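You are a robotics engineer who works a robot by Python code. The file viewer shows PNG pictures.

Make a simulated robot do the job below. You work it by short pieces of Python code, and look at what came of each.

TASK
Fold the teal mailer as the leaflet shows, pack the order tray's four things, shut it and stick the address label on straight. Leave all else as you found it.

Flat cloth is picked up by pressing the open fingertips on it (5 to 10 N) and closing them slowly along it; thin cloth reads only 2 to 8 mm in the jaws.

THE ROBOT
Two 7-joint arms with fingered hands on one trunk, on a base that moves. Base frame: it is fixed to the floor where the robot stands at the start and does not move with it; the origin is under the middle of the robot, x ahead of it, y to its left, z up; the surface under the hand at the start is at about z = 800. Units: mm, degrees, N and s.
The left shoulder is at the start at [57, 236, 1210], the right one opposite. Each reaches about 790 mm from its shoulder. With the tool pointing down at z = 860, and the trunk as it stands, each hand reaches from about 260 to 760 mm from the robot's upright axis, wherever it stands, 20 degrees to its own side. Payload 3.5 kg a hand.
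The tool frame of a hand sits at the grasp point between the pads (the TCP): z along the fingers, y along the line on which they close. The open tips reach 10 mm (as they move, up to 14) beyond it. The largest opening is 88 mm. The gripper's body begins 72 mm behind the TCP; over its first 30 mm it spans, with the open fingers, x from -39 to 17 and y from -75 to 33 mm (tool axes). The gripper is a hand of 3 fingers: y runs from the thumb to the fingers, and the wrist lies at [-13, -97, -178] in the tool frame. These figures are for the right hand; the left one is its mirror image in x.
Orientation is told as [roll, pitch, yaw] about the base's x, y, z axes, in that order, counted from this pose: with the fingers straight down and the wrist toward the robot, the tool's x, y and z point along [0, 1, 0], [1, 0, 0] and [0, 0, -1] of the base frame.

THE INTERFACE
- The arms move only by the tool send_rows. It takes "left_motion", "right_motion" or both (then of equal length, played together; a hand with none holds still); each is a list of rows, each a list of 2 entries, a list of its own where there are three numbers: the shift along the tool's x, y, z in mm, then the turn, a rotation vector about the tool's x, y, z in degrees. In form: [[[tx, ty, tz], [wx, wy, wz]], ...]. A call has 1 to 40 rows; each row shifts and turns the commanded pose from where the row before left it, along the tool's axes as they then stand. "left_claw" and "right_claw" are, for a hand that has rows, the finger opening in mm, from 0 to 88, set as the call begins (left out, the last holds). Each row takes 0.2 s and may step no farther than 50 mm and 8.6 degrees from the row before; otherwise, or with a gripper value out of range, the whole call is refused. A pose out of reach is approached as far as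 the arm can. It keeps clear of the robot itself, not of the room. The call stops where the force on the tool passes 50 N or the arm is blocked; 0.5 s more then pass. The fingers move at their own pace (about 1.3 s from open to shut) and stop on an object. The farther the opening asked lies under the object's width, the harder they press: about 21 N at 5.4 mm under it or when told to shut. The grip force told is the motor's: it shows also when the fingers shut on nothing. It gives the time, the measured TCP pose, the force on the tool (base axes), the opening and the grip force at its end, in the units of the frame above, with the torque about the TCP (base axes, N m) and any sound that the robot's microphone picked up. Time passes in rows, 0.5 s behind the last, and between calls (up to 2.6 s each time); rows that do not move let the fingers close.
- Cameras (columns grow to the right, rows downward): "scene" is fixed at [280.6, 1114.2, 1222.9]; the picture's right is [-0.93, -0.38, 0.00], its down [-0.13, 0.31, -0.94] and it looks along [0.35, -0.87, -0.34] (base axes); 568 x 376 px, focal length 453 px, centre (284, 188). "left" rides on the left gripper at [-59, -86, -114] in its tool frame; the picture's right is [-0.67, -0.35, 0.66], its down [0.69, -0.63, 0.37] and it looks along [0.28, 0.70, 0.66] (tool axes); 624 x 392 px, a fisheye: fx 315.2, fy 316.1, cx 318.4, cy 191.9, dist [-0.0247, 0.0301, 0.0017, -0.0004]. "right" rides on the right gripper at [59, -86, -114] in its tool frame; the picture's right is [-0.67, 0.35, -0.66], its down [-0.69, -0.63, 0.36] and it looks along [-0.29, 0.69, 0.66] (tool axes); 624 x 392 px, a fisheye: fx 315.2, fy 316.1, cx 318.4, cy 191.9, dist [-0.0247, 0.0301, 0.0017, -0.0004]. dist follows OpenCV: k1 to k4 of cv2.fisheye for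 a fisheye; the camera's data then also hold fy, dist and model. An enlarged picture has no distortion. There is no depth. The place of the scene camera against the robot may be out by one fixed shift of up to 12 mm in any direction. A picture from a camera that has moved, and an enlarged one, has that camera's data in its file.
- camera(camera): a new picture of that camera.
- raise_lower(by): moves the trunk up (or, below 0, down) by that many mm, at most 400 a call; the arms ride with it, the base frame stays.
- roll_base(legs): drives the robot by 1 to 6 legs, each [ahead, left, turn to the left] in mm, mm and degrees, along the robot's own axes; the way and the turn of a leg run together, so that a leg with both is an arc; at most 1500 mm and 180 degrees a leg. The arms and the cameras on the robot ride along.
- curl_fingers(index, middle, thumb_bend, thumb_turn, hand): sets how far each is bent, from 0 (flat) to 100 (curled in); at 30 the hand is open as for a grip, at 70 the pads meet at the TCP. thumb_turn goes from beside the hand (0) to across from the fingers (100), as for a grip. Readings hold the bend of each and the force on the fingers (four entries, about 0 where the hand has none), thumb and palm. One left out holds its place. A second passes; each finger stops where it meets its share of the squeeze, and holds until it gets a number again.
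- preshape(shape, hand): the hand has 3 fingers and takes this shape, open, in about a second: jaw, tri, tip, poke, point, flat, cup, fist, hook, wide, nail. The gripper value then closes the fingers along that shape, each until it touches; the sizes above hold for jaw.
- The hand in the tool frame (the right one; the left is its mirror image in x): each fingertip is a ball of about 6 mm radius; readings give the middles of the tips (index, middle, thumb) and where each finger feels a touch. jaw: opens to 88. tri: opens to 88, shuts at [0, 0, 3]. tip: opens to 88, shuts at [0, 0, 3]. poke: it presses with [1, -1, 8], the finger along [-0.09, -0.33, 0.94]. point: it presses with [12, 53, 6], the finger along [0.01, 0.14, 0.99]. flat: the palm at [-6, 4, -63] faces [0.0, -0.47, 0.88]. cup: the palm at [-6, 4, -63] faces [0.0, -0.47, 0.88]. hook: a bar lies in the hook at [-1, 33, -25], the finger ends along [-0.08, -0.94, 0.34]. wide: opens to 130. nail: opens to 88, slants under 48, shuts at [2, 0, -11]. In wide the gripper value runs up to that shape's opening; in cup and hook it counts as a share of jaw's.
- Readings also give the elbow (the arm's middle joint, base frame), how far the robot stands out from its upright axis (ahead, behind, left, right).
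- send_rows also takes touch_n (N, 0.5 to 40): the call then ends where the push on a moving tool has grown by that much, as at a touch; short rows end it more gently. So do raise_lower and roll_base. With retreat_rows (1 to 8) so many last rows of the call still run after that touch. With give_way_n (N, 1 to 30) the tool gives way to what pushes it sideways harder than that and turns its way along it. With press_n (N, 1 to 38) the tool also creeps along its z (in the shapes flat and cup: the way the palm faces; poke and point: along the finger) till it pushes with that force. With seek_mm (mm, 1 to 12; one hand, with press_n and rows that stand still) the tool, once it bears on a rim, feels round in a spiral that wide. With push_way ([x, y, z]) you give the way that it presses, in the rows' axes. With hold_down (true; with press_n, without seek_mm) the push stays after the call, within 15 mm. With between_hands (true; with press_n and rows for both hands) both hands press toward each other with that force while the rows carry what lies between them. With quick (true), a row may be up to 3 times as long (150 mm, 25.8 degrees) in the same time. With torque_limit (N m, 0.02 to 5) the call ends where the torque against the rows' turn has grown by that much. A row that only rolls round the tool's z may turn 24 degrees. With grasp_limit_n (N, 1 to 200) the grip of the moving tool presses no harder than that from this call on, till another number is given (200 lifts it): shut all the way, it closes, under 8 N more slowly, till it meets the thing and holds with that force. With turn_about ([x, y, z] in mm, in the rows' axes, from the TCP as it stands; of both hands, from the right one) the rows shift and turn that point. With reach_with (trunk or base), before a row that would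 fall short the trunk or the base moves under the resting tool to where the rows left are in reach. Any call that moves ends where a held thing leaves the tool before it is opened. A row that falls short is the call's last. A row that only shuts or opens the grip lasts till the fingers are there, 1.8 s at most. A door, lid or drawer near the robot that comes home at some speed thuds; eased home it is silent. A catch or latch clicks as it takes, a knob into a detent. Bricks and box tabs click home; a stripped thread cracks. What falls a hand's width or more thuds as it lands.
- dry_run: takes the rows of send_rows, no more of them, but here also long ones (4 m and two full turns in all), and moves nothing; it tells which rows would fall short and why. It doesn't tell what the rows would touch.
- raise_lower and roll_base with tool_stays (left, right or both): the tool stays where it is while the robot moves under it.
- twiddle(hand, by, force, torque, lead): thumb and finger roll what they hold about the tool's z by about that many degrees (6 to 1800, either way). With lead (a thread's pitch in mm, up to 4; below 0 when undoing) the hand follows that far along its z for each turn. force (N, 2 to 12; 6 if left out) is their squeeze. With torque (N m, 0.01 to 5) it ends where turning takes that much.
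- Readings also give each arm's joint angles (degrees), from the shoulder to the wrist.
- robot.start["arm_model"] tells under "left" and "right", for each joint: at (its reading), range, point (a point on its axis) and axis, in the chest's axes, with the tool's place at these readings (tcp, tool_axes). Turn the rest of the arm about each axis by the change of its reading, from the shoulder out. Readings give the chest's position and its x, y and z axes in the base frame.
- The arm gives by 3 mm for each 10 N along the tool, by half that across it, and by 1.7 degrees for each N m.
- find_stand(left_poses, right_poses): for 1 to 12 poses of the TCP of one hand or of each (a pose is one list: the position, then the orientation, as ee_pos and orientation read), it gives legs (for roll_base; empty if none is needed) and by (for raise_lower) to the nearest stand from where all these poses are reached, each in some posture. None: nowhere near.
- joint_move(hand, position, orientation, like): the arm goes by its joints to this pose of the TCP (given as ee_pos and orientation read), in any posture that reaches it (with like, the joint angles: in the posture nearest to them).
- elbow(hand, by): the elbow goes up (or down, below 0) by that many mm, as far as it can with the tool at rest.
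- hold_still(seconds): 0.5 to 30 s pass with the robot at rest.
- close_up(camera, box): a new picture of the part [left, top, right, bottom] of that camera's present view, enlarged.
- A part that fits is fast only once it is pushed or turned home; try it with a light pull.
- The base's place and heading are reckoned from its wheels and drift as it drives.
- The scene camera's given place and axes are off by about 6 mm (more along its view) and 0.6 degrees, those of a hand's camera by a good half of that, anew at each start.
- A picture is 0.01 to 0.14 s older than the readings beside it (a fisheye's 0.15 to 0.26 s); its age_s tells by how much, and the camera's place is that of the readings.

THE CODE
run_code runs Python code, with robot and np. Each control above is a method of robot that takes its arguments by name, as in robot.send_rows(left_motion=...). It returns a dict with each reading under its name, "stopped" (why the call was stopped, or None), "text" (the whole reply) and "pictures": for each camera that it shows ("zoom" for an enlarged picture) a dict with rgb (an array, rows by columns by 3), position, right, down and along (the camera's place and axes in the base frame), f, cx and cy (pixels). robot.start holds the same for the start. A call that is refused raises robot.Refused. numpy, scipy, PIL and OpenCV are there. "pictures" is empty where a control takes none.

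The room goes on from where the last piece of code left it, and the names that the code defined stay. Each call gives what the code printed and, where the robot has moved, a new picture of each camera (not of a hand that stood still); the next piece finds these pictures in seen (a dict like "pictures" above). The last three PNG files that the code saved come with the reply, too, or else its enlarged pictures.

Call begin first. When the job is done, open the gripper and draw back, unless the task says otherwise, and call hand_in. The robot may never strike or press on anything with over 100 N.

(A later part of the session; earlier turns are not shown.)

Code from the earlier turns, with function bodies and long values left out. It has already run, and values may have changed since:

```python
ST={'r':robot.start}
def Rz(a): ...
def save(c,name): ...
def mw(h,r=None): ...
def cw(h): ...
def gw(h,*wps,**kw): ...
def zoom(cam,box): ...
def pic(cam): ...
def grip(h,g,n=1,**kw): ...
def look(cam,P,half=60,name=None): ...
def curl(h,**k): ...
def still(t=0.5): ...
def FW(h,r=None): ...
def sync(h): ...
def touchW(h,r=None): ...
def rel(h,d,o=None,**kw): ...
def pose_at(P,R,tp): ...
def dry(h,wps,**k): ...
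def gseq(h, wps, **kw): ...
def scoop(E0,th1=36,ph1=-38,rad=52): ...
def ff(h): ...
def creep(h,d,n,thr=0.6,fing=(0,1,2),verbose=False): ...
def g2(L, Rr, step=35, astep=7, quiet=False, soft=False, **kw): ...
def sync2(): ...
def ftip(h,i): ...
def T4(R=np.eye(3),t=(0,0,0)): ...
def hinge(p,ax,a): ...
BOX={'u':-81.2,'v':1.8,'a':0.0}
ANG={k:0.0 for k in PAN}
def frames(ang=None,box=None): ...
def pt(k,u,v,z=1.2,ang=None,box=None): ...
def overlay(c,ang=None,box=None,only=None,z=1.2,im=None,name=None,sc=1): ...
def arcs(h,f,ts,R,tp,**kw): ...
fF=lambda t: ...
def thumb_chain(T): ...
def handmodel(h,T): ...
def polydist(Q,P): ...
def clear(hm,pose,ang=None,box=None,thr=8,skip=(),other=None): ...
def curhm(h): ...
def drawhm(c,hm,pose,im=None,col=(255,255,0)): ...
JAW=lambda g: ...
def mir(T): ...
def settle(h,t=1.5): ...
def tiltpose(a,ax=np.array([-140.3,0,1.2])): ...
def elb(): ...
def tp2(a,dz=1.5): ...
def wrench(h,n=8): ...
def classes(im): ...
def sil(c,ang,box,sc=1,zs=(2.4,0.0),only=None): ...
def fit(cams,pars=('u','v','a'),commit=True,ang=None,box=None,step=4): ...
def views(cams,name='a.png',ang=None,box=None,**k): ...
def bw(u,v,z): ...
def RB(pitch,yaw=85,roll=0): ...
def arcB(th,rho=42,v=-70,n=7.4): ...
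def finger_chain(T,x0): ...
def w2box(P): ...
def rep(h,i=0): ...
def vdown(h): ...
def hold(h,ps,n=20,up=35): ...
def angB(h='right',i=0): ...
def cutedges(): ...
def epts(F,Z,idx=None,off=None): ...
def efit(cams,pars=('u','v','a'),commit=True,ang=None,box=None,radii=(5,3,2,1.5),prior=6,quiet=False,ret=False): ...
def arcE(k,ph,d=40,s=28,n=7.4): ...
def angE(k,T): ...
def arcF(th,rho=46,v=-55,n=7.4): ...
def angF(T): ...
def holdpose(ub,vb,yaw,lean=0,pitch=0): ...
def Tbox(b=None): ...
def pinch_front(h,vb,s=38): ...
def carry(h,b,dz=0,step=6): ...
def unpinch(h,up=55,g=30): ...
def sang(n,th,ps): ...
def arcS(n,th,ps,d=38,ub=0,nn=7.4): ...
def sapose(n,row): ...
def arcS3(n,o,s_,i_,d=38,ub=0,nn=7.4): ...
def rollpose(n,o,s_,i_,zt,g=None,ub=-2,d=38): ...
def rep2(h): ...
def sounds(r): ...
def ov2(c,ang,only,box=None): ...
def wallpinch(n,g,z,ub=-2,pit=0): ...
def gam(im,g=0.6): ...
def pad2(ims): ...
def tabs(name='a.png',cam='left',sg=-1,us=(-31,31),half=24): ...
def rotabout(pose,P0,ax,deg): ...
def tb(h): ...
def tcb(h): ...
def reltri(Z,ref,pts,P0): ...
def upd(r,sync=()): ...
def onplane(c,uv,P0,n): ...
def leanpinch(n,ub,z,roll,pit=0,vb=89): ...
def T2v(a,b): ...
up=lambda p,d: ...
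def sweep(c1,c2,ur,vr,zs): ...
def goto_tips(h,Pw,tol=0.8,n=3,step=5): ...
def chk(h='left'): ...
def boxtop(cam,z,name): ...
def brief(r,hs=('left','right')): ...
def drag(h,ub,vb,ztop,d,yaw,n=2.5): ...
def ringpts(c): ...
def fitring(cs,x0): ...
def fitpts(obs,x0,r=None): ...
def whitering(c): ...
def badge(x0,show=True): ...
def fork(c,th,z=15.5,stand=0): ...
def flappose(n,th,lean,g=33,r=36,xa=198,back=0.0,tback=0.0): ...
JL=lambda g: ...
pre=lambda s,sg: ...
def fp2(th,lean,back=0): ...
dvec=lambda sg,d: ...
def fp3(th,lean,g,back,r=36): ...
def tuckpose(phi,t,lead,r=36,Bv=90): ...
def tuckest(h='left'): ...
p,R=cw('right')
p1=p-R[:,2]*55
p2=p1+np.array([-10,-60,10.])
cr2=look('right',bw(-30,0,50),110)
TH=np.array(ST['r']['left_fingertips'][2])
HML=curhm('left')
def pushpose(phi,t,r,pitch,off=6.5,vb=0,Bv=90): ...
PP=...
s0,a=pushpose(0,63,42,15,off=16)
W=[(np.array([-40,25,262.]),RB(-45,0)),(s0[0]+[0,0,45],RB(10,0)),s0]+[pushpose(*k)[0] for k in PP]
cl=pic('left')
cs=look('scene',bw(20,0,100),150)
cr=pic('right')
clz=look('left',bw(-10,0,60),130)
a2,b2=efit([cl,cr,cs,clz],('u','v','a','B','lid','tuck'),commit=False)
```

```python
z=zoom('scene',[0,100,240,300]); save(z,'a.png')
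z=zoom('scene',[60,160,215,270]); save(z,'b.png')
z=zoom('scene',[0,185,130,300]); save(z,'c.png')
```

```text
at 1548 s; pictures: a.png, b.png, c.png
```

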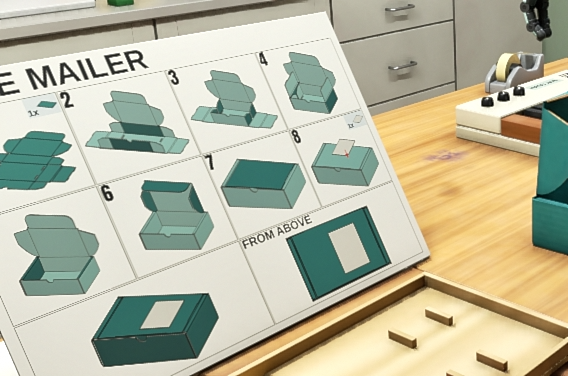

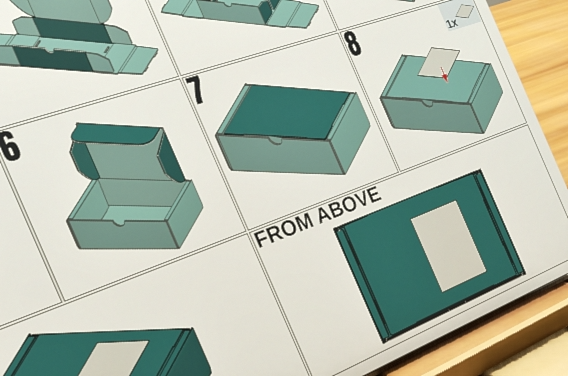

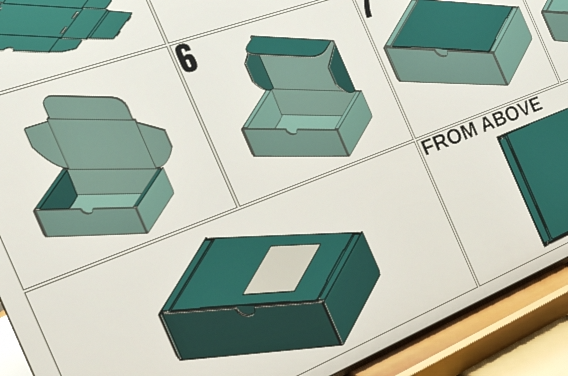

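```python
BOX.update(u=-29.0,v=11.3,a=2.2); ANG.update(B=90,lid=2.5,tuck=62)
grip('right',50,3); sync('right'); TR=np.array(ST['r']['right_fingertips']); print(TR); HMR=curhm('right')
def backpose(pit,roll,off=6.5,z=42,vb=-5):
    best=None
    for yaw in np.arange(70,110,0.25):
        R=RB(pit,yaw,roll); X=TR@R.T@Rz(BOX['a']); e=abs(min(X[0,0],X[1,0])-X[2,0])
        if best is None or e<best[0]: best=(e,yaw,R)
    e,yaw,R=best
    return pose_at(bw(60.5+off,vb,z),R,(TR[0]+TR[2])/2),yaw
for pit,roll in [(-10,-20),(-15,-15),(-15,-25)]:
    ps,yaw=backpose(pit,roll); print(pit,roll,yaw,ps[0],[np.round(w2box(ps[0]+ps[1]@t),1) for t in TR])
    for k in (PP[3],PP[5],PP[-1]):
        pl,a=pushpose(*k); print('  ',k,clear(HMR,ps,a,thr=12,other=(HML,pl)))
    print('  ',clear(HMR,ps,thr=12))
ps,yaw=backpose(-12,-20); sb,_=backpose(-12,-20,off=40,z=50)
WR=[(np.array([10,-165,105.]),RB(-12,90,0)),(np.array([70,-120,80.]),sb[1]),sb,ps]
for w in WR: print(clear(HMR,w,thr=25,other=(HML,mw('left'))))
_=dry('right',WR)
```

```text
[[  5.3  31.3   2.8]
 [-10.3  29.9   4.1]
 [  0.1 -31.7   3.2]]
-10 -20 89.0 [41.7  8.6 43.9] [array([67., 26., 48.]), array([81.1, 24.6, 41.3]), array([ 67., -36.,  36.])]
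   (22, 82, 40, 11) {'thumb-B': 4.6, 'idx-B': 3.4, 'idxtip-B': 0.5, 'thumbtip-B': 0.5, 'thumb-lid': 6.0, 'idx-lid': 3.5, 'idxtip-lid': 3.5, 'thumbtip-lid': 6.0}
   (42, 85, 38, 2) {'thumb-B': 4.6, 'idx-B': 3.4, 'idxtip-B': 0.5, 'thumbtip-B': 0.5, 'thumb-lid': 6.4, 'idx-lid': 3.7, 'idxtip-lid': 3.7, 'thumbtip-lid': 6.4}
   (64, 98, 35, -12) {'thumb-B': 4.6, 'idx-B': 3.4, 'idxtip-B': 0.5, 'thumbtip-B': 0.5, 'thumb-lid': 6.8, 'idx-lid': 4.0, 'idxtip-lid': 4.0, 'thumbtip-lid': 6.8}
   {'thumb-B': 4.6, 'idx-B': 3.4, 'idxtip-B': 0.5, 'thumbtip-B': 0.5, 'thumb-lid': 5.8, 'idx-lid': 3.4, 'idxtip-lid': 3.3, 'thumbtip-lid': 5.8, 'cam-dR': 11.2}
-15 -15 89.25 [41.5  8.4 44.2] [array([67. , 25.4, 50.6]), array([81.7, 24.2, 45. ]), array([ 67. , -35.4,  33.4])]
   (22, 82, 40, 11) {'thumb-B': 2.9, 'idx-B': 3.1, 'idxtip-B': 0.5, 'thumbtip-B': 0.5, 'thumb-lid': 4.3, 'idx-lid': 3.0, 'idxtip-lid': 1.9, 'thumbtip-lid': 6.1}
   (42, 85, 38, 2) {'thumb-B': 2.9, 'idx-B': 3.1, 'idxtip-B': 0.5, 'thumbtip-B': 0.5, 'thumb-lid': 4.6, 'idx-lid': 3.1, 'idxtip-lid': 2.2, 'thumbtip-lid': 6.5}
   (64, 98, 35, -12) {'thumb-B': 2.9, 'idx-B': 3.1, 'idxtip-B': 0.5, 'thumbtip-B': 0.5, 'thumb-lid': 5.0, 'idx-lid': 3.4, 'idxtip-lid': 2.7, 'thumbtip-lid': 6.5}
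   {'thumb-B': 2.9, 'idx-B': 3.1, 'idxtip-B': 0.5, 'thumbtip-B': 0.5, 'thenar-lid': 6.2, 'thumb-lid': 4.2, 'idx-lid': 2.5, 'idxtip-lid': 1.7, 'thumbtip-lid': 5.7}
-15 -25 92.5 [41.9  8.6 43.5] [array([67. , 25.2, 51.2]), array([80.5, 24.9, 43.1]), array([ 67. , -35.2,  32.8])]
   (22, 82, 40, 11) {'thumb-B': 6.2, 'idx-B': 5.0, 'idxtip-B': 0.5, 'thumbtip-B': 0.5, 'thumb-lid': 9.3, 'idx-lid': 5.0, 'idxtip-lid': 2.8, 'thumbtip-lid': 9.8}
   (42, 85, 38, 2) {'thumb-B': 6.2, 'idx-B': 5.0, 'idxtip-B': 0.5, 'thumbtip-B': 0.5, 'thumb-lid': 9.6, 'idx-lid': 5.1, 'idxtip-lid': 3.1, 'thumbtip-lid': 10.1}
   (64, 98, 35, -12) {'thumb-B': 6.2, 'idx-B': 5.0, 'idxtip-B': 0.5, 'thumbtip-B': 0.5, 'thumb-lid': 10.0, 'idx-lid': 5.4, 'idxtip-lid': 3.6, 'thumbtip-lid': 10.3}
   {'thumb-B': 6.2, 'idx-B': 5.0, 'idxtip-B': 0.5, 'thumbtip-B': 0.5, 'thumb-lid': 9.1, 'idx-lid': 4.5, 'idxtip-lid': 2.6, 'thumbtip-lid': 9.4}
{}
{}
{'cam-lid': 23.4, 'cam-dR': 23.0}
{'thumb-B': 4.6, 'idx-B': 3.6, 'midtip-B': 14.6, 'idxtip-B': 0.5, 'thumbtip-B': 0.5, 'mid-B': 17.8, 'thenar-lid': 12.0, 'thumb-lid': 6.4, 'idx-lid': 3.4, 'cam-lid': 17.7, 'midtip-lid': 18.4, 'palm-lid': 20.8, 'idxtip-lid': 2.7, 'thumbtip-lid': 6.4, 'mid-lid': 18.4, 'cam-tuck': 24.6, 'cam-dR': 15.7}
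12 right hand would fall short: row 10, 11 (row 10: the arm is stretched; short by 22.0 mm and 0.0 degrees; another posture of the arm reaches the last pose; with reach_with the robot looks for a place from which the rows are in reach)
right fingertips at the last pose, as now bent (base frame): [[609.0, 193.0, 848.0], [622.0, 190.0, 842.0], [598.0, 134.0, 834.0]]
at 1550 s; pictures: scene, right
```

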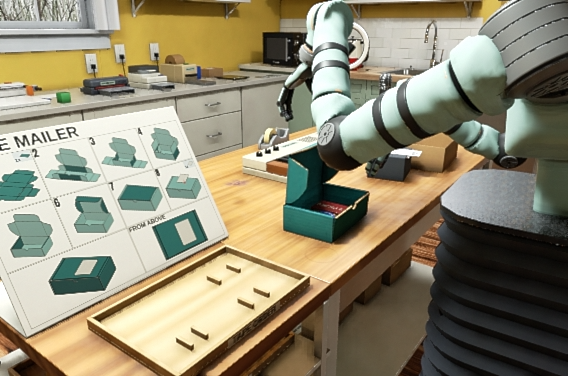

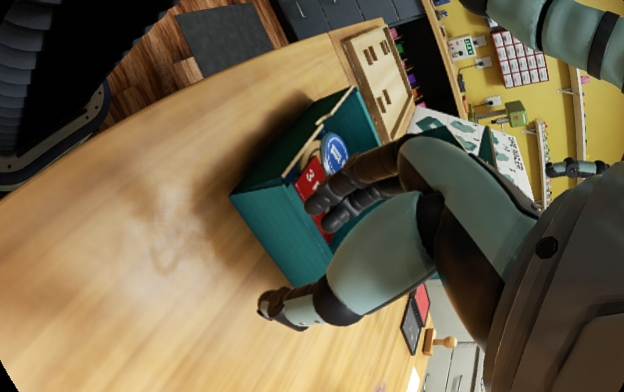

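```python
ps,yaw=backpose(-12,-13,z=40); sb,_=backpose(-12,-13,off=20,z=40); sb0,_=backpose(-12,-13,off=24,z=45,vb=-130)
WR=[(np.array([0,-175,95.]),RB(-12,90,0)),(np.array([50,-165,70.]),sb[1]),sb0,sb,ps]
for w in WR: print(np.round(w[0]),clear(HMR,w,thr=14,other=(HML,mw('left'))))
for k in (PP[3],PP[5],PP[-1]):
    pl,a=pushpose(*k); print('  ',k,clear(HMR,sb,a,thr=12,other=(HML,pl)),clear(HMR,ps,a,thr=3,other=(HML,pl)))
_=dry('right',WR)
```

```text
[   0. -175.   95.] {}
[  50. -165.   70.] {}
[  64. -116.   47.] {}
[55.  9. 42.] {'thumbtip-B': 14.0, 'cam-dR': 13.7}
[41.  8. 42.] {'thumb-B': 2.2, 'idx-B': 1.9, 'idxtip-B': 0.5, 'thumbtip-B': 0.5, 'thenar-lid': 4.1, 'thumb-lid': 3.3, 'idx-lid': 1.9, 'wrist-lid': 12.1, 'palm-lid': 11.7, 'idxtip-lid': 1.9, 'thumbtip-lid': 5.1, 'cam-dR': 13.5, 'wrist-dR': 13.1}
   (22, 82, 40, 11) {} {'thumb-B': 2.2, 'idx-B': 1.9, 'idxtip-B': 0.5, 'thumbtip-B': 0.5, 'idx-lid': 2.0, 'idxtip-lid': 2.0}
   (42, 85, 38, 2) {} {'thumb-B': 2.2, 'idx-B': 1.9, 'idxtip-B': 0.5, 'thumbtip-B': 0.5, 'idx-lid': 2.2, 'idxtip-lid': 2.2}
   (64, 98, 35, -12) {} {'thumb-B': 2.2, 'idx-B': 1.9, 'idxtip-B': 0.5, 'thumbtip-B': 0.5, 'idx-lid': 2.6, 'idxtip-lid': 2.6}
13 every row is in reach
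right fingertips at the last pose, as now bent (base frame): [[608.0, 193.0, 846.0], [622.0, 189.0, 841.0], [597.0, 134.0, 833.0]]
at 1550 s; pictures: scene
```

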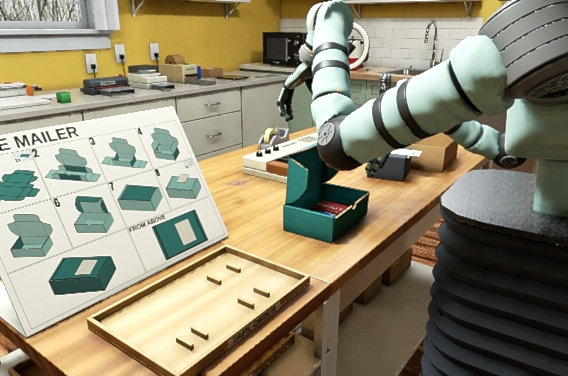

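```python
sync('left'); TH=np.array(ST['r']['left_fingertips'][2]); print(TH)
s0,a=pushpose(2.5,62,41,15,off=16); gw('left',s0,step=15)
s1,a=pushpose(2.5,62,41,15,off=5); gw('left',s1,step=4,touch_n=1.2); print(tb('left'),tcb('left'))
for k in [(6,72,41,15),(12,79,41,14),(22,82,40,11)]:
    gw('left',pushpose(*k)[0],step=5,astep=3,soft=True)
still(0.5); print(tb('left'),tcb('left'))
def obs(ang,pars=('u','v','a','B','lid','tuck'),P=(0,0,75),right=False):
    global cl,cs,clz,a2,b2
    cl=pic('left'); cs=look('scene',bw(*P),115); clz=look('left',bw(-20,0,70),120)
    cams=[cl,cs,clz]+([pic('right')] if right else [])
    a2,b2=efit(cams,pars,commit=False,ang=ang)
    views([cs],'a.png',ang=a2,box=b2); views([clz],'b.png',ang=a2,box=b2); save(pad2(gam(cs['rgb'],0.7),gam(clz['rgb'],0.7)),'c.png')
obs({'lid':22,'tuck':80})
```

```text
[  0.4 -37.5   2.5]
t=1551.8 l: p=[ 34.9  13.3 197.7] o=[ 0.2 15.2  2.5] F=[-0.1 -0.5  0. ] gap=57.6 ff=[0.1, 0.0, 0.1, 0.0, 0.0, 0.1]
t=1552.8 l: p=[ 29.1  13.7 189.4] o=[ 0.2 15.2  2.5] F=[ 0.3 -0.   0.6] gap=57.6 ff=[0.1, 0.0, 0.0, 0.1, 0.0, 0.0]
[[ 92.7  -5.  176.8]
 [ 91.9   9.2 176.8]
 [ 21.3   0.4 196.8]] []
t=1553.8 l: p=[ 16.7  10.5 182.6] o=[ 0.2 15.2  2.5] F=[0.9 0.  1.1] gap=57.6 ff=[0.1, 0.0, 0.0, 0.0, 0.7, 0.0] touch=[None, None, [-25.4, 5.9, 184.8]]
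t=1555.1 l: p=[  1.9   9.9 171.8] o=[ 0.1 14.5  2.5] F=[ 0.3 -0.5  1.6] gap=63.2 ff=[0.0, 0.0, 0.0, 0.2, 1.6, 0.0] touch=[None, None, [-35.8, 9.2, 172.3]]
t=1556.4 l: p=[-15.2   9.1 158.3] o=[-0.2 11.2  2.5] F=[ 0.2 -0.3  2.2] gap=58.0 ff=[0.0, 0.1, 0.0, 0.0, 2.0, 0.1] touch=[None, None, [-51.1, 7.5, 157.7]]
[[ 49.   -7.9 148.1]
 [ 48.2   6.3 148. ]
 [-22.7  -3.2 162.9]] [None, None, array([-22.4,  -3.5, 158.3])]
efit {'u': '-28.8~0.1', 'v': '10.9~0.1', 'a': '2.5~0.1', 'B': '90.2~0.5', 'lid': '23.9~0.7', 'tuck': '75.5~0.8'} n 215 med 0.37
Traceback (most recent call last):
  File "code224", line 13, in <module>
    obs({'lid':22,'tuck':80})
    ~~~^^^^^^^^^^^^^^^^^^^^^^
  File "code224", line 12, in obs
    views([cs],'a.png',ang=a2,box=b2); views([clz],'b.png',ang=a2,box=b2); save(pad2(gam(cs['rgb'],0.7),gam(clz['rgb'],0.7)),'c.png')
                                                                                ~~~~^^^^^^^^^^^^^^^^^^^^^^^^^^^^^^^^^^^^^^^^
TypeError: pad2() takes 1 positional argument but 2 were given
at 1557 s; pictures: scene, left, a.png, b.png
```

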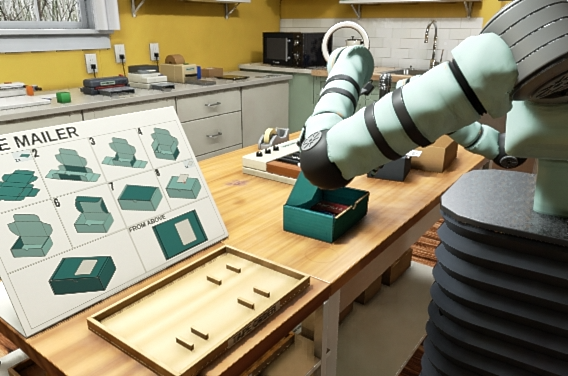

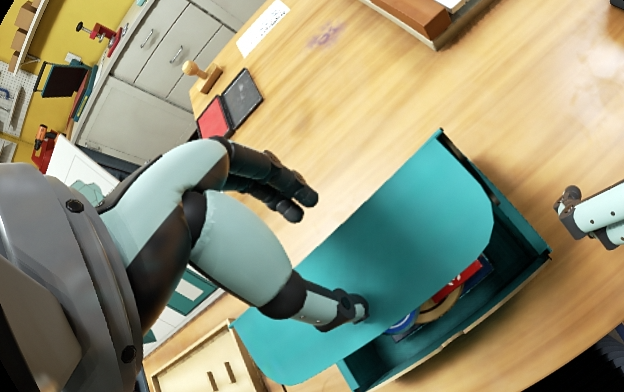

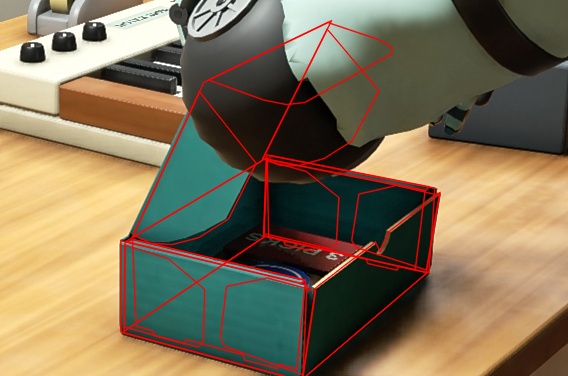

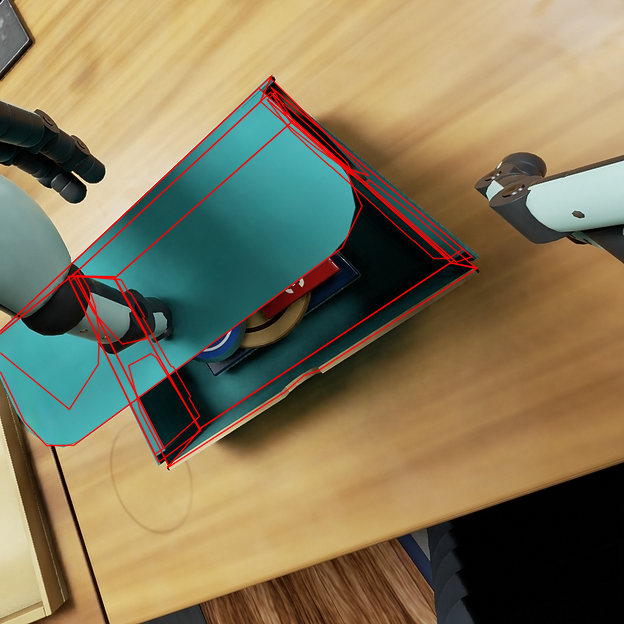

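```python
def obs(ang,pars=('u','v','a','B','lid','tuck'),P=(0,0,65),right=False):
    global cl,cs,clz,a2,b2
    cl=pic('left'); cs=look('scene',bw(*P),105); clz=look('left',bw(-20,0,70),120)
    cams=[cl,cs,clz]+([pic('right')] if right else [])
    a2,b2=efit(cams,pars,commit=False,ang=ang)
    views([cs,clz],'a.png',ang=a2,box=b2); save(gam(cs['rgb'],0.7),'b.png'); save(gam(clz['rgb'],0.7),'c.png')
ANG.update(lid=24,tuck=75.5); BOX.update(u=-28.8,v=11.0,a=2.4)
ps,yaw=backpose(-12,-13,z=40); sb,_=backpose(-12,-13,off=20,z=40); sb0,_=backpose(-12,-13,off=24,z=45,vb=-130)
WR=[(np.array([0,-175,95.]),RB(-12,90,0)),(np.array([50,-165,70.]),sb[1]),sb0,sb]
for w in WR: print(clear(HMR,w,thr=14,other=(HML,mw('left'))))
gw('right',*WR[:3],step=20,astep=5); print(tb('right'),tb('left'),tcb('left'))
gw('right',WR[3],step=10,touch_n=2.5); print(tb('right'),tb('left'),tcb('left'))
obs({},right=True)
```

```text
{}
{}
{}
{'thumbtip-B': 14.0}
t=1559.6 r: p=[  65.3 -112.1   46.3] o=[ 13.6 -11.6  88.1] F=[-0.6 -0.2  0.3] gap=48.9 ff=[0.1, 0.0, 0.1, 0.0, 0.0, 0.0]
[[  85.4  -95.6   51.1]
 [ 100.2  -97.1   46. ]
 [  85.7 -157.2   36.9]] [[ 48.9  -7.8 148.2]
 [ 48.2   6.4 148.1]
 [-23.3  -2.  162.5]] [None, None, array([-21.8,  -2.2, 158.6])]
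t=1565.0 r: p=[57.8 12.8 41.7] o=[ 13.6 -11.5  88.1] F=[0.1 0.2 0. ] gap=48.9 ff=[0.0, 0.0, 0.1, 0.1, 0.1, 0.0]
[[ 83.2  29.4  46.5]
 [ 97.9  27.9  41.4]
 [ 83.5 -32.2  32.4]] [[ 49.   -7.4 148.1]
 [ 48.2   6.8 148. ]
 [-23.2  -1.8 162.4]] [None, None, array([-22.8,  -1.5, 157.1])]
efit {'u': '-28.7~0.1', 'v': '10.7~0.1', 'a': '2.5~0.1', 'B': '90.2~0.5', 'lid': '24.1~0.8', 'tuck': '76.3~0.8'} n 226 med 0.46
at 1565 s; pictures: scene, right, left, a.png, b.png, c.png
```

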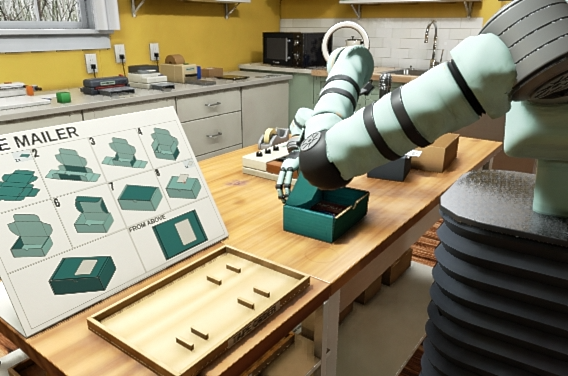

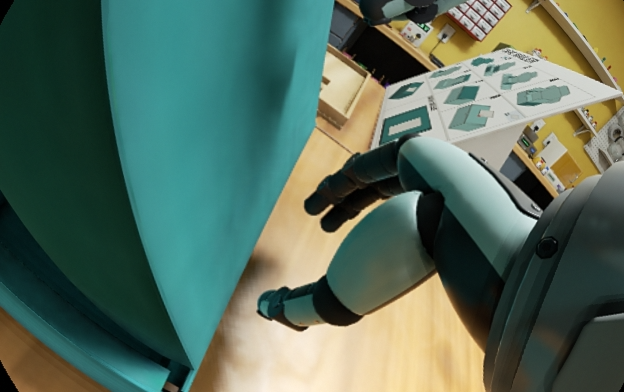

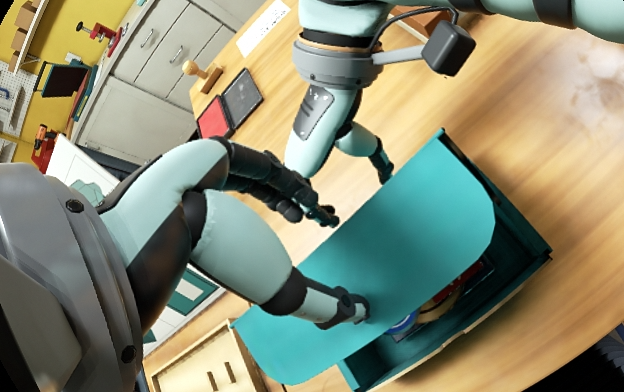

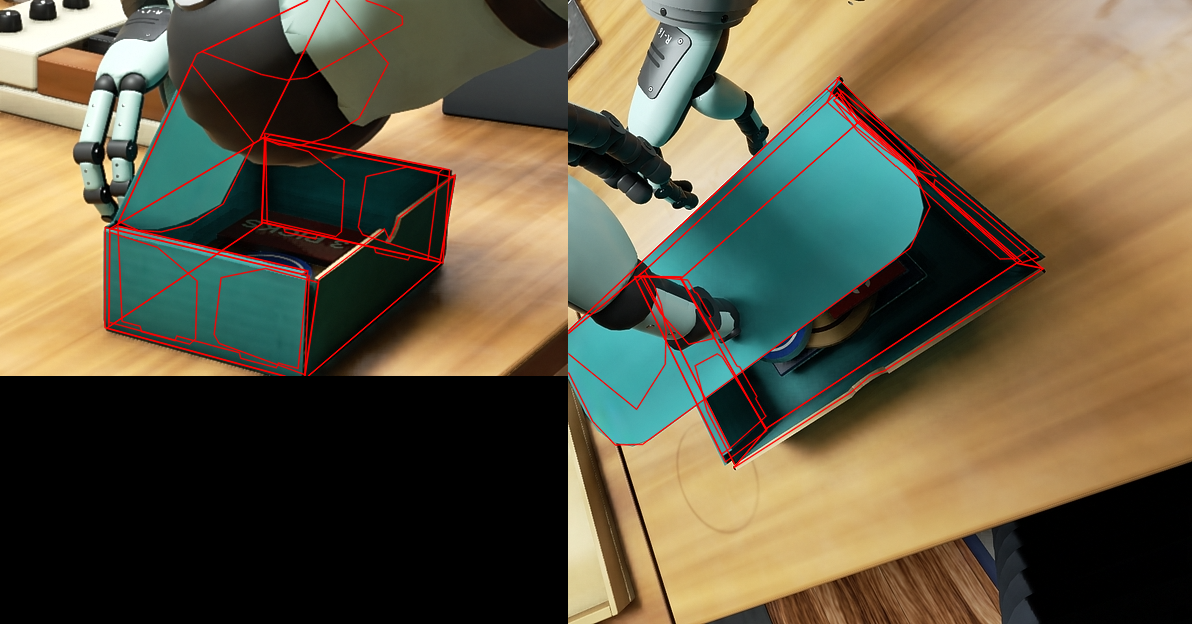

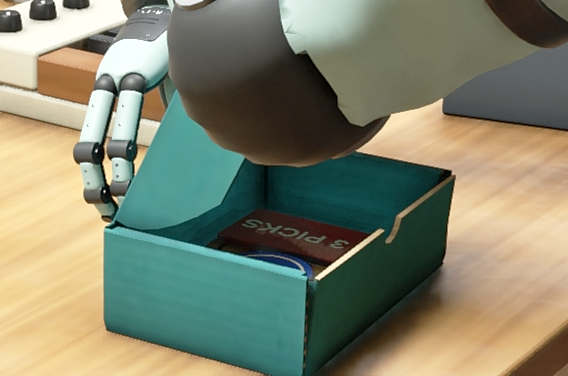

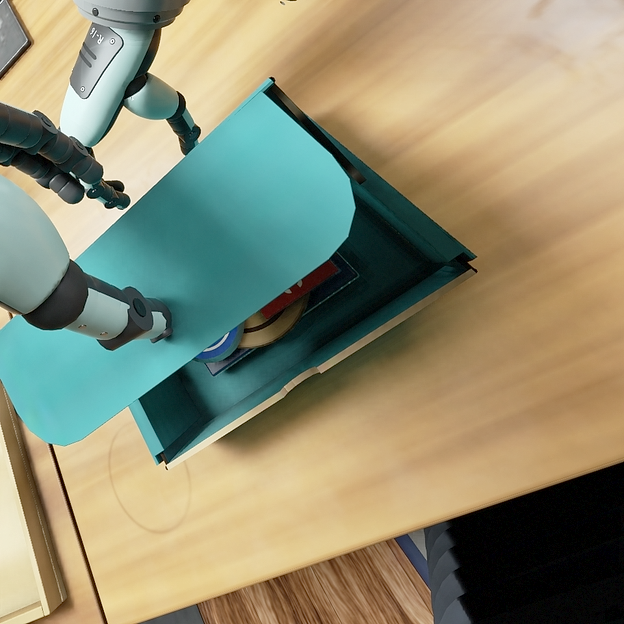

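```python
eu=Rz(BOX['a'])@np.array([1.,0,0]); ev=Rz(BOX['a'])@np.array([0,1.,0])
rel('right',-eu*12+[0,0,1],step=4); still(0.5); print(tb('right'),ff('right'))
for i in range(5):
    if max(ff('right'))>0.35 or tb('right')[[0,2],0].min()<66.5: break
    rel('right',-eu*1.5,quiet=True); print(tb('right')[[0,2]].tolist(),ff('right'),FW('right'))
print(tcb('right'))
```

```text
t=1566.2 r: p=[42.9 12.  43.7] o=[ 13.5 -11.5  88.1] F=[-0.5 -0.2  0.5] gap=48.9 ff=[0.0, 0.1, 0.0, 0.0, 0.0, 0.0]
[[ 68.4  29.5  48.6]
 [ 83.2  27.9  43.5]
 [ 68.7 -32.2  34.5]] [0.1 0.  0.1]
[[67.77376589903439, 29.649128479131356, 48.084660347454665], [68.07485514276114, -31.966031814858493, 33.953794584407774]] [0.  0.1 0.1] [ 0.4 -0.1  0. ]
[[66.98986002112257, 28.39392404377738, 47.25822005694029], [65.11175024054126, -33.02041085879999, 33.455243127083726]] [0.5 0.  0.3] [1.8 0.3 0.2]
[array([60.6, 28.9, 47.4]), None, array([ 59.3, -32.5,  33.6])]
at 1568 s; pictures: scene, right, left
```

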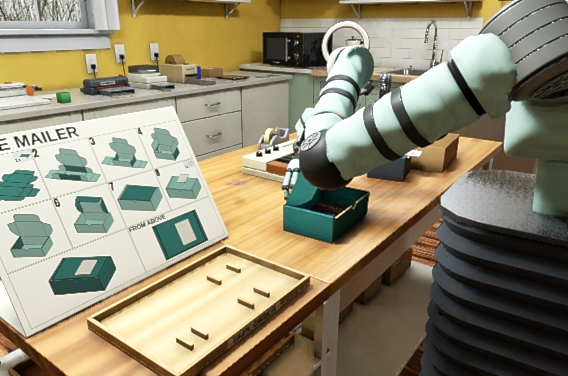

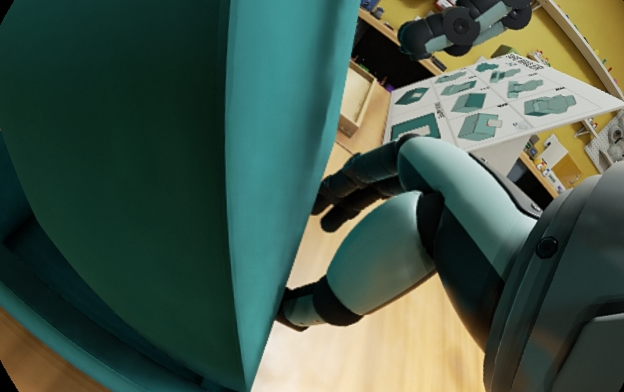

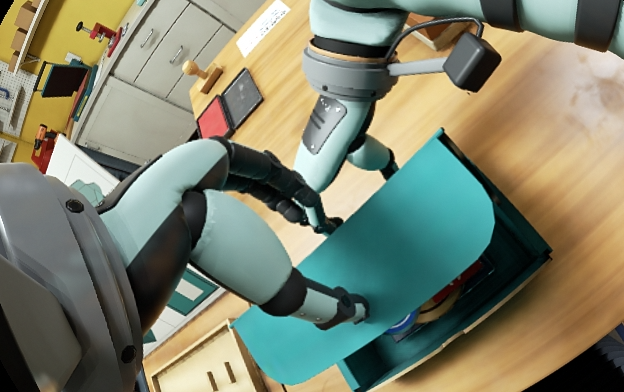

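```python
for k in [(32,80,35.5,7),(40,84,34.8,3),(45,88,34.2,0)]:
    pl,a=pushpose(*k); print(clear(HML,pl,a,thr=6,other=(curhm('right'),mw('right'))))
    gw('left',pl,step=5,astep=3,soft=True)
still(0.5); print(tb('left'),tcb('left'),ff('left'),'| R',tcb('right'),ff('right'))
obs({'lid':45,'tuck':85},right=True)
```

```text
{'thumbtip-tuck': 0.5}
t=1569.2 l: p=[-29.2   9.6 148.2] o=[-0.1  7.2  2.6] F=[-0.2  0.3  1.9] gap=60.0 ff=[0.0, 0.0, 0.1, 0.0, 1.9, 0.0] touch=[None, None, [-63.9, 7.8, 146.1]]
{'thumbtip-tuck': 0.5}
t=1570.3 l: p=[-37.7   9.6 136.4] o=[-0.1  3.5  2.5] F=[-1.1  0.3  2.7] gap=59.4 ff=[0.0, 0.0, 0.1, 0.1, 2.5, 0.1] touch=[None, None, [-73.0, 7.9, 131.8]]
{'thumbtip-tuck': 0.5}
t=1571.3 l: p=[-43.    8.8 126. ] o=[0.2 0.4 2.5] F=[-1.5 -0.2  1.7] gap=58.0 ff=[0.0, 0.1, 0.1, 0.1, 3.0, 0.0] touch=[None, None, [-77.9, 7.4, 119.9]]
[[ 22.3  -6.8 122.5]
 [ 21.6   7.4 122.4]
 [-50.6  -1.8 124.4]] [None, None, array([-48.4,  -1.5, 120.8])] [0.  0.1 2.9] | R [array([59.9, 28.9, 47.4]), None, None] [1.  0.  0.2]
efit {'u': '-28.4~0.2', 'v': '10.6~0.1', 'a': '2.5~0.1', 'B': '91.1~0.4', 'lid': '42.6~0.6', 'tuck': '89.5~0.8'} n 141 med 0.31
at 1572 s; pictures: scene, left, a.png, b.png, c.png
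```

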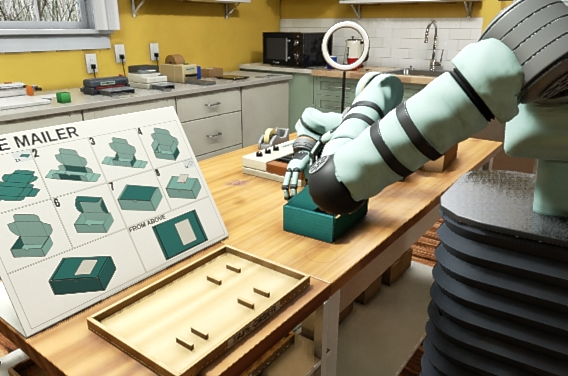

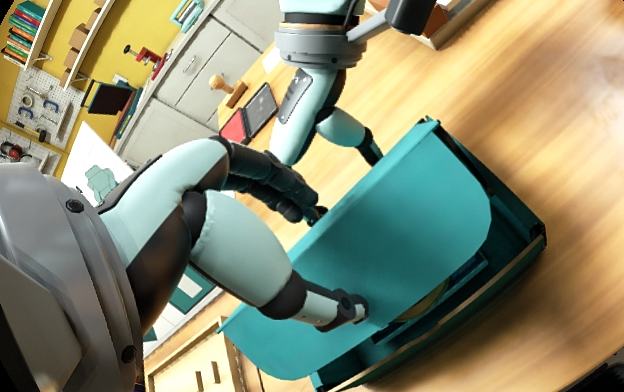

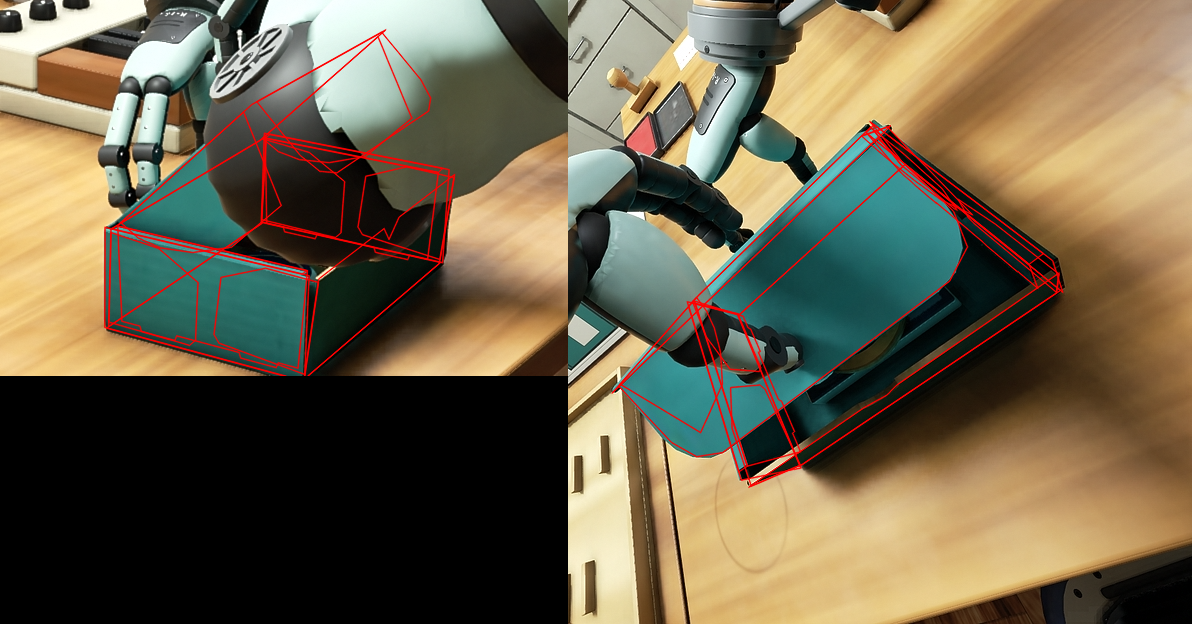

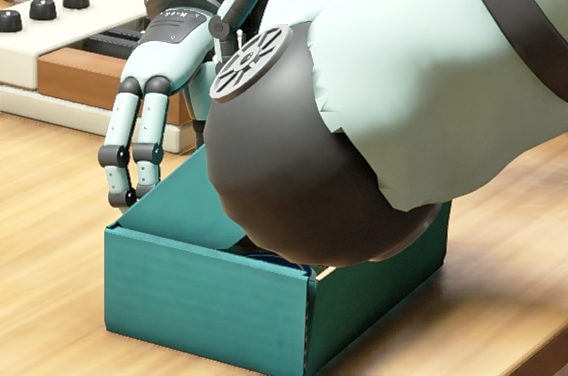

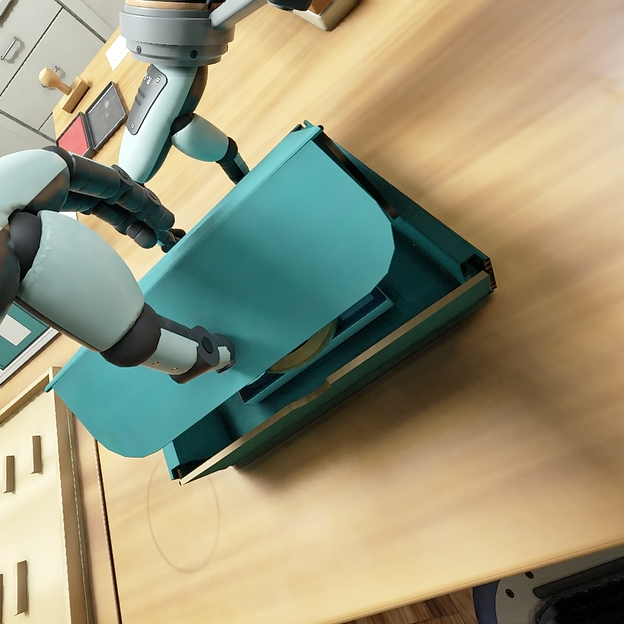

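```python
BOX.update(u=-28.5,v=10.7,a=2.5)
for k in [(52,93,33.5,-4),(58,97,33,-8)]:
    pl,a=pushpose(*k); print(clear(HML,pl,a,thr=6,other=(curhm('right'),mw('right'))))
    gw('left',pl,step=4,astep=3,soft=True)
still(0.5); print(tb('left'),tcb('left'),ff('left'),'| R',tcb('right'),ff('right'))
obs({'lid':57,'tuck':96},right=True)
print('tip',w2box(pt('tuck',282.5,0,0,ang=a2,box=b2)),'wall',w2box(pt('F',-117,30,2.4,ang=a2,box=b2)))
```

```text
{'thumbtip-tuck': 0.5}
t=1573.0 l: p=[-48.6   8.3 113. ] o=[-0.1 -3.6  2.9] F=[-2.3  1.4  2.4] gap=58.0 ff=[0.0, 0.1, 0.0, 0.1, 2.8, 0.0] touch=[None, None, [-81.3, 7.0, 105.1]]
{'midtip-lid': 5.7, 'idxtip-lid': 5.1, 'thumbtip-tuck': 0.5}
t=1574.0 l: p=[-51.5   9.  100.4] o=[-0.  -7.8  2.8] F=[-2.2 -0.3  2.2] gap=61.3 ff=[0.1, 0.0, 0.0, 0.0, 3.2, 0.0] touch=[None, None, [-83.4, 7.7, 89.8]]
[[ 13.6  -5.7 102.2]
 [ 12.9   8.5 101.9]
 [-58.8  -0.6  92.5]] [None, None, array([-55.2,  -0.8,  91.5])] [0.  0.  3.4] | R [array([61.4, 30.6, 47.8]), None, array([ 61.3, -30.8,  33.7])] [1.1 0.1 0.6]
efit {'u': '-28.7~0.2', 'v': '11.2~0.1', 'a': '2.6~0.1', 'B': '89.7~0.4', 'lid': '58.8~0.5', 'tuck': '94.6~0.7'} n 126 med 0.29
tip [-61.9   0.4  71.7] wall [-63.9  30.4  58.7]
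at 1574 s; pictures: scene, left, a.png, b.png, c.png
```

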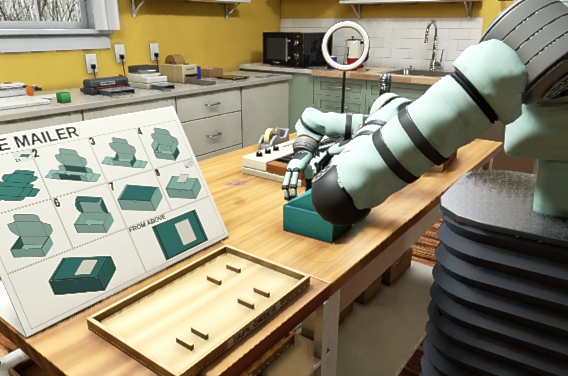

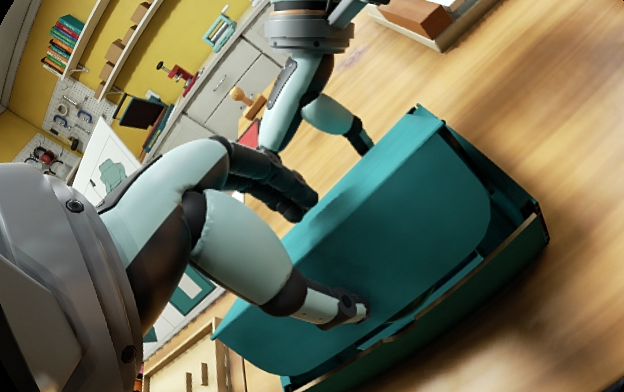

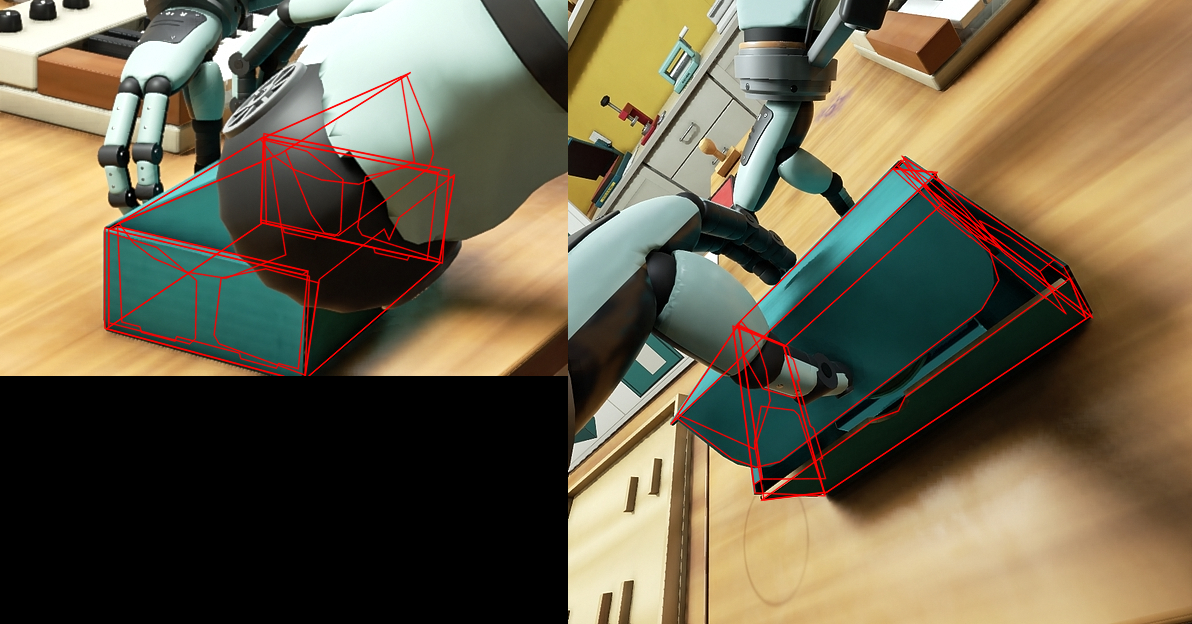

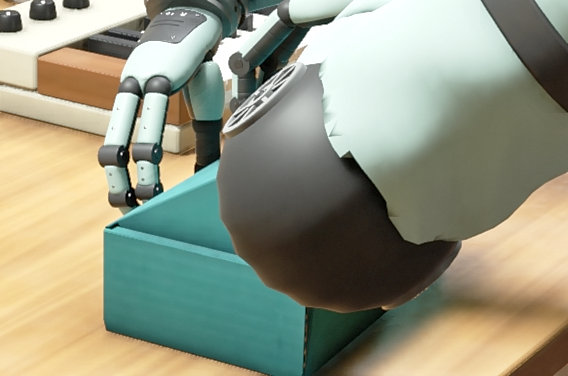

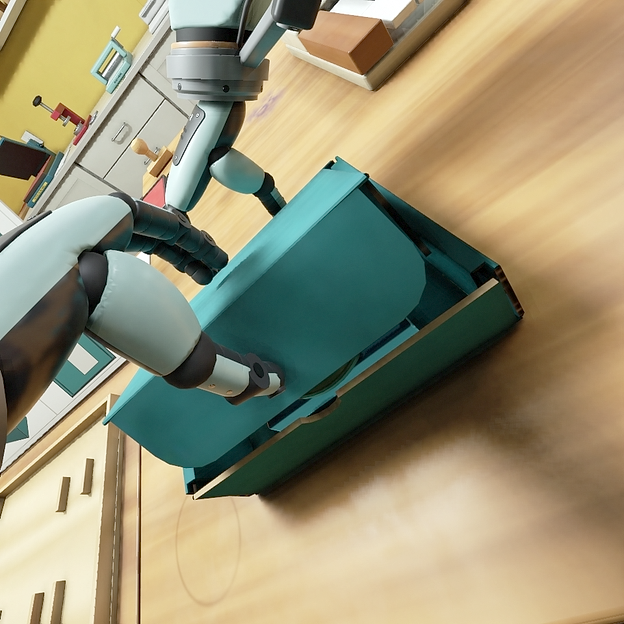

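```python
for k in [(61,99.5,32.7,-10),(67,99.5,32.3,-14)]:
    pl,a=pushpose(*k); print(clear(HML,pl,a,thr=6,other=(curhm('right'),mw('right'))))
    gw('left',pl,step=3,astep=2,soft=True)
still(0.5); print(tb('left'),tcb('left'),ff('left'),'| R',tcb('right'),ff('right'))
obs({'lid':67,'tuck':97},right=True)
print('tip',w2box(pt('tuck',282.5,0,0,ang=a2,box=b2)),'wall',w2box(pt('F',-117,30,2.4,ang=a2,box=b2)))
```

```text
{'midtip-lid': 4.8, 'idxtip-lid': 4.3, 'thumbtip-tuck': 0.5}
t=1575.4 l: p=[-51.2   8.6  95. ] o=[-0.1 -9.6  2.8] F=[-2.9  1.   2.3] gap=58.7 ff=[0.0, 0.0, 0.0, 0.1, 3.6, 0.0] touch=[None, None, [-81.7, 7.4, 84.4]]
{'midtip-lid': 3.2, 'idxtip-lid': 2.7, 'thumbtip-tuck': 0.5}
t=1576.5 l: p=[-55.4   7.9  87.6] o=[ -0.  -13.5   2.7] F=[-2.4  0.6  1.6] gap=57.3 ff=[0.0, 0.1, 0.0, 0.0, 2.4, 0.0] touch=[None, None, [-85.3, 6.8, 75.2]]
[[  9.2  -6.8  93.1]
 [  8.5   7.4  92.8]
 [-62.2  -1.8  75.7]] [None, None, array([-56.6,  -1.9,  76. ])] [0.  0.  2.3] | R [array([61. , 31.9, 47.1]), None, array([ 60.2, -30.8,  34.2])] [1.5 0.  0.8]
efit {'u': '-28.2~0.3', 'v': '9.5~0.2', 'a': '2.3~0.2', 'B': '90.6~0.4', 'lid': '63.9~0.5', 'tuck': '97.5~0.7'} n 103 med 0.51
tip [-60.4  -1.   58. ] wall [-63.3  29.   58.7]
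at 1577 s; pictures: scene, left, a.png, b.png, c.png
```

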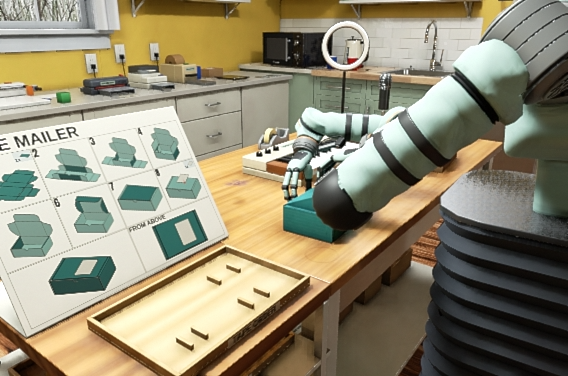

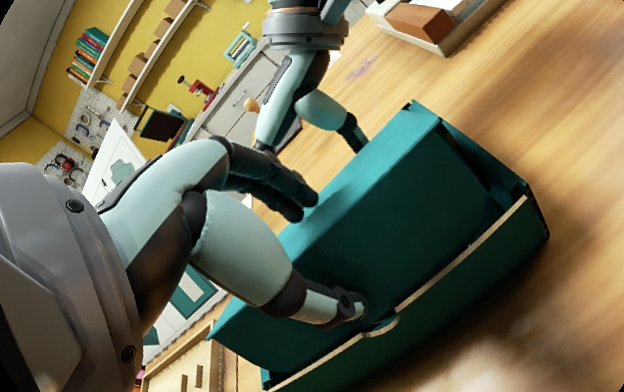

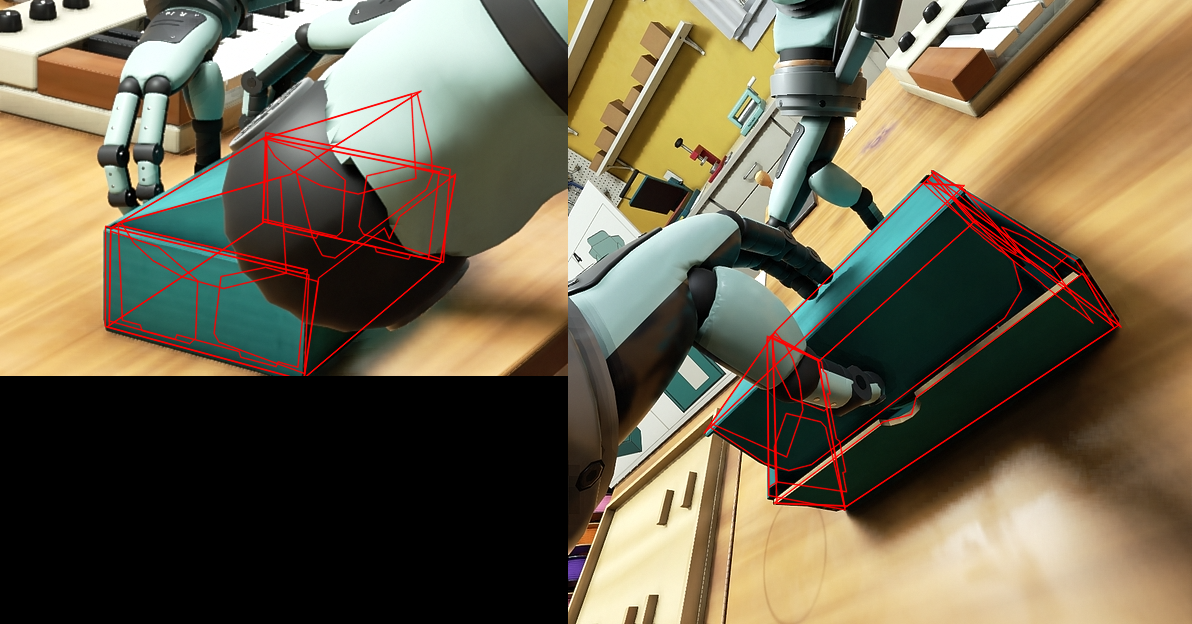

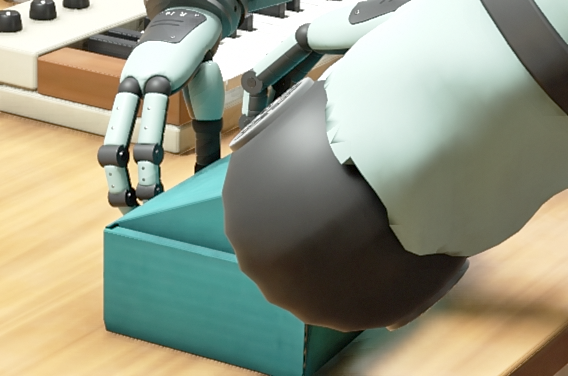

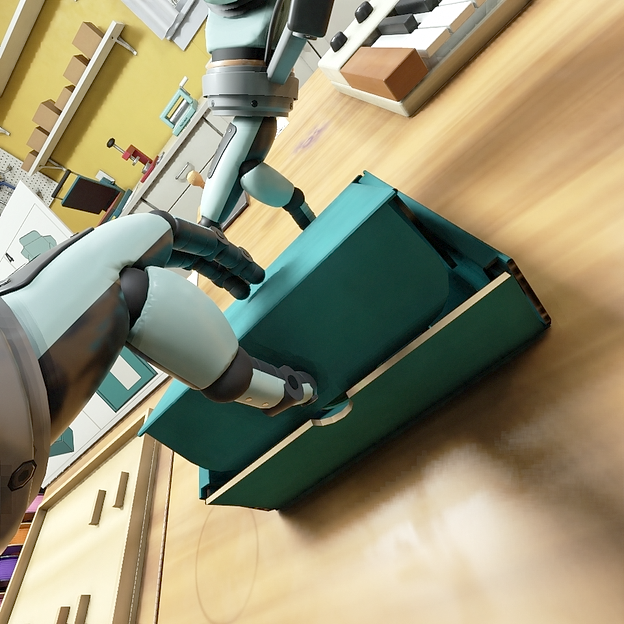

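```python
rel('left',[0.3,0,-8],step=2,soft=True); still(0.5); print(tb('left'),tcb('left'),ff('left'),'| R',tcb('right'),ff('right'))
obs({'lid':69,'tuck':97},right=True)
print('tip',w2box(pt('tuck',282.5,0,0,ang=a2,box=b2)),'wall',w2box(pt('F',-117,30,2.4,ang=a2,box=b2)))
```

```text
t=1578.6 l: p=[-52.6   8.1  80.5] o=[  0.  -13.4   2.5] F=[-3.3 -0.2  1.1] gap=57.4 ff=[0.1, 0.9, 0.1, 0.1, 3.3, 0.0] touch=[None, [-17.2, 19.1, 79.6], [-83.4, 6.9, 69.2]]
[[ 12.1  -6.9  85.9]
 [ 11.5   7.3  85.5]
 [-59.2  -1.6  69.1]] [None, array([11.4,  8.3, 79.7]), array([-54.6,  -1.3,  67.9])] [0.1 0.3 3.5] | R [array([61.2, 31. , 46.9]), None, array([ 59.6, -30.5,  34.5])] [1.8 0.  0.8]
efit {'u': '-27.5~0.3', 'v': '9.4~0.2', 'a': '2.3~0.2', 'B': '90.9~0.5', 'lid': '69.5~0.7', 'tuck': '98.2~0.9'} n 63 med 0.3
tip [-58.7  -1.1  45.6] wall [-62.6  28.9  58.7]
at 1579 s; pictures: scene, left, a.png, b.png, c.png
```

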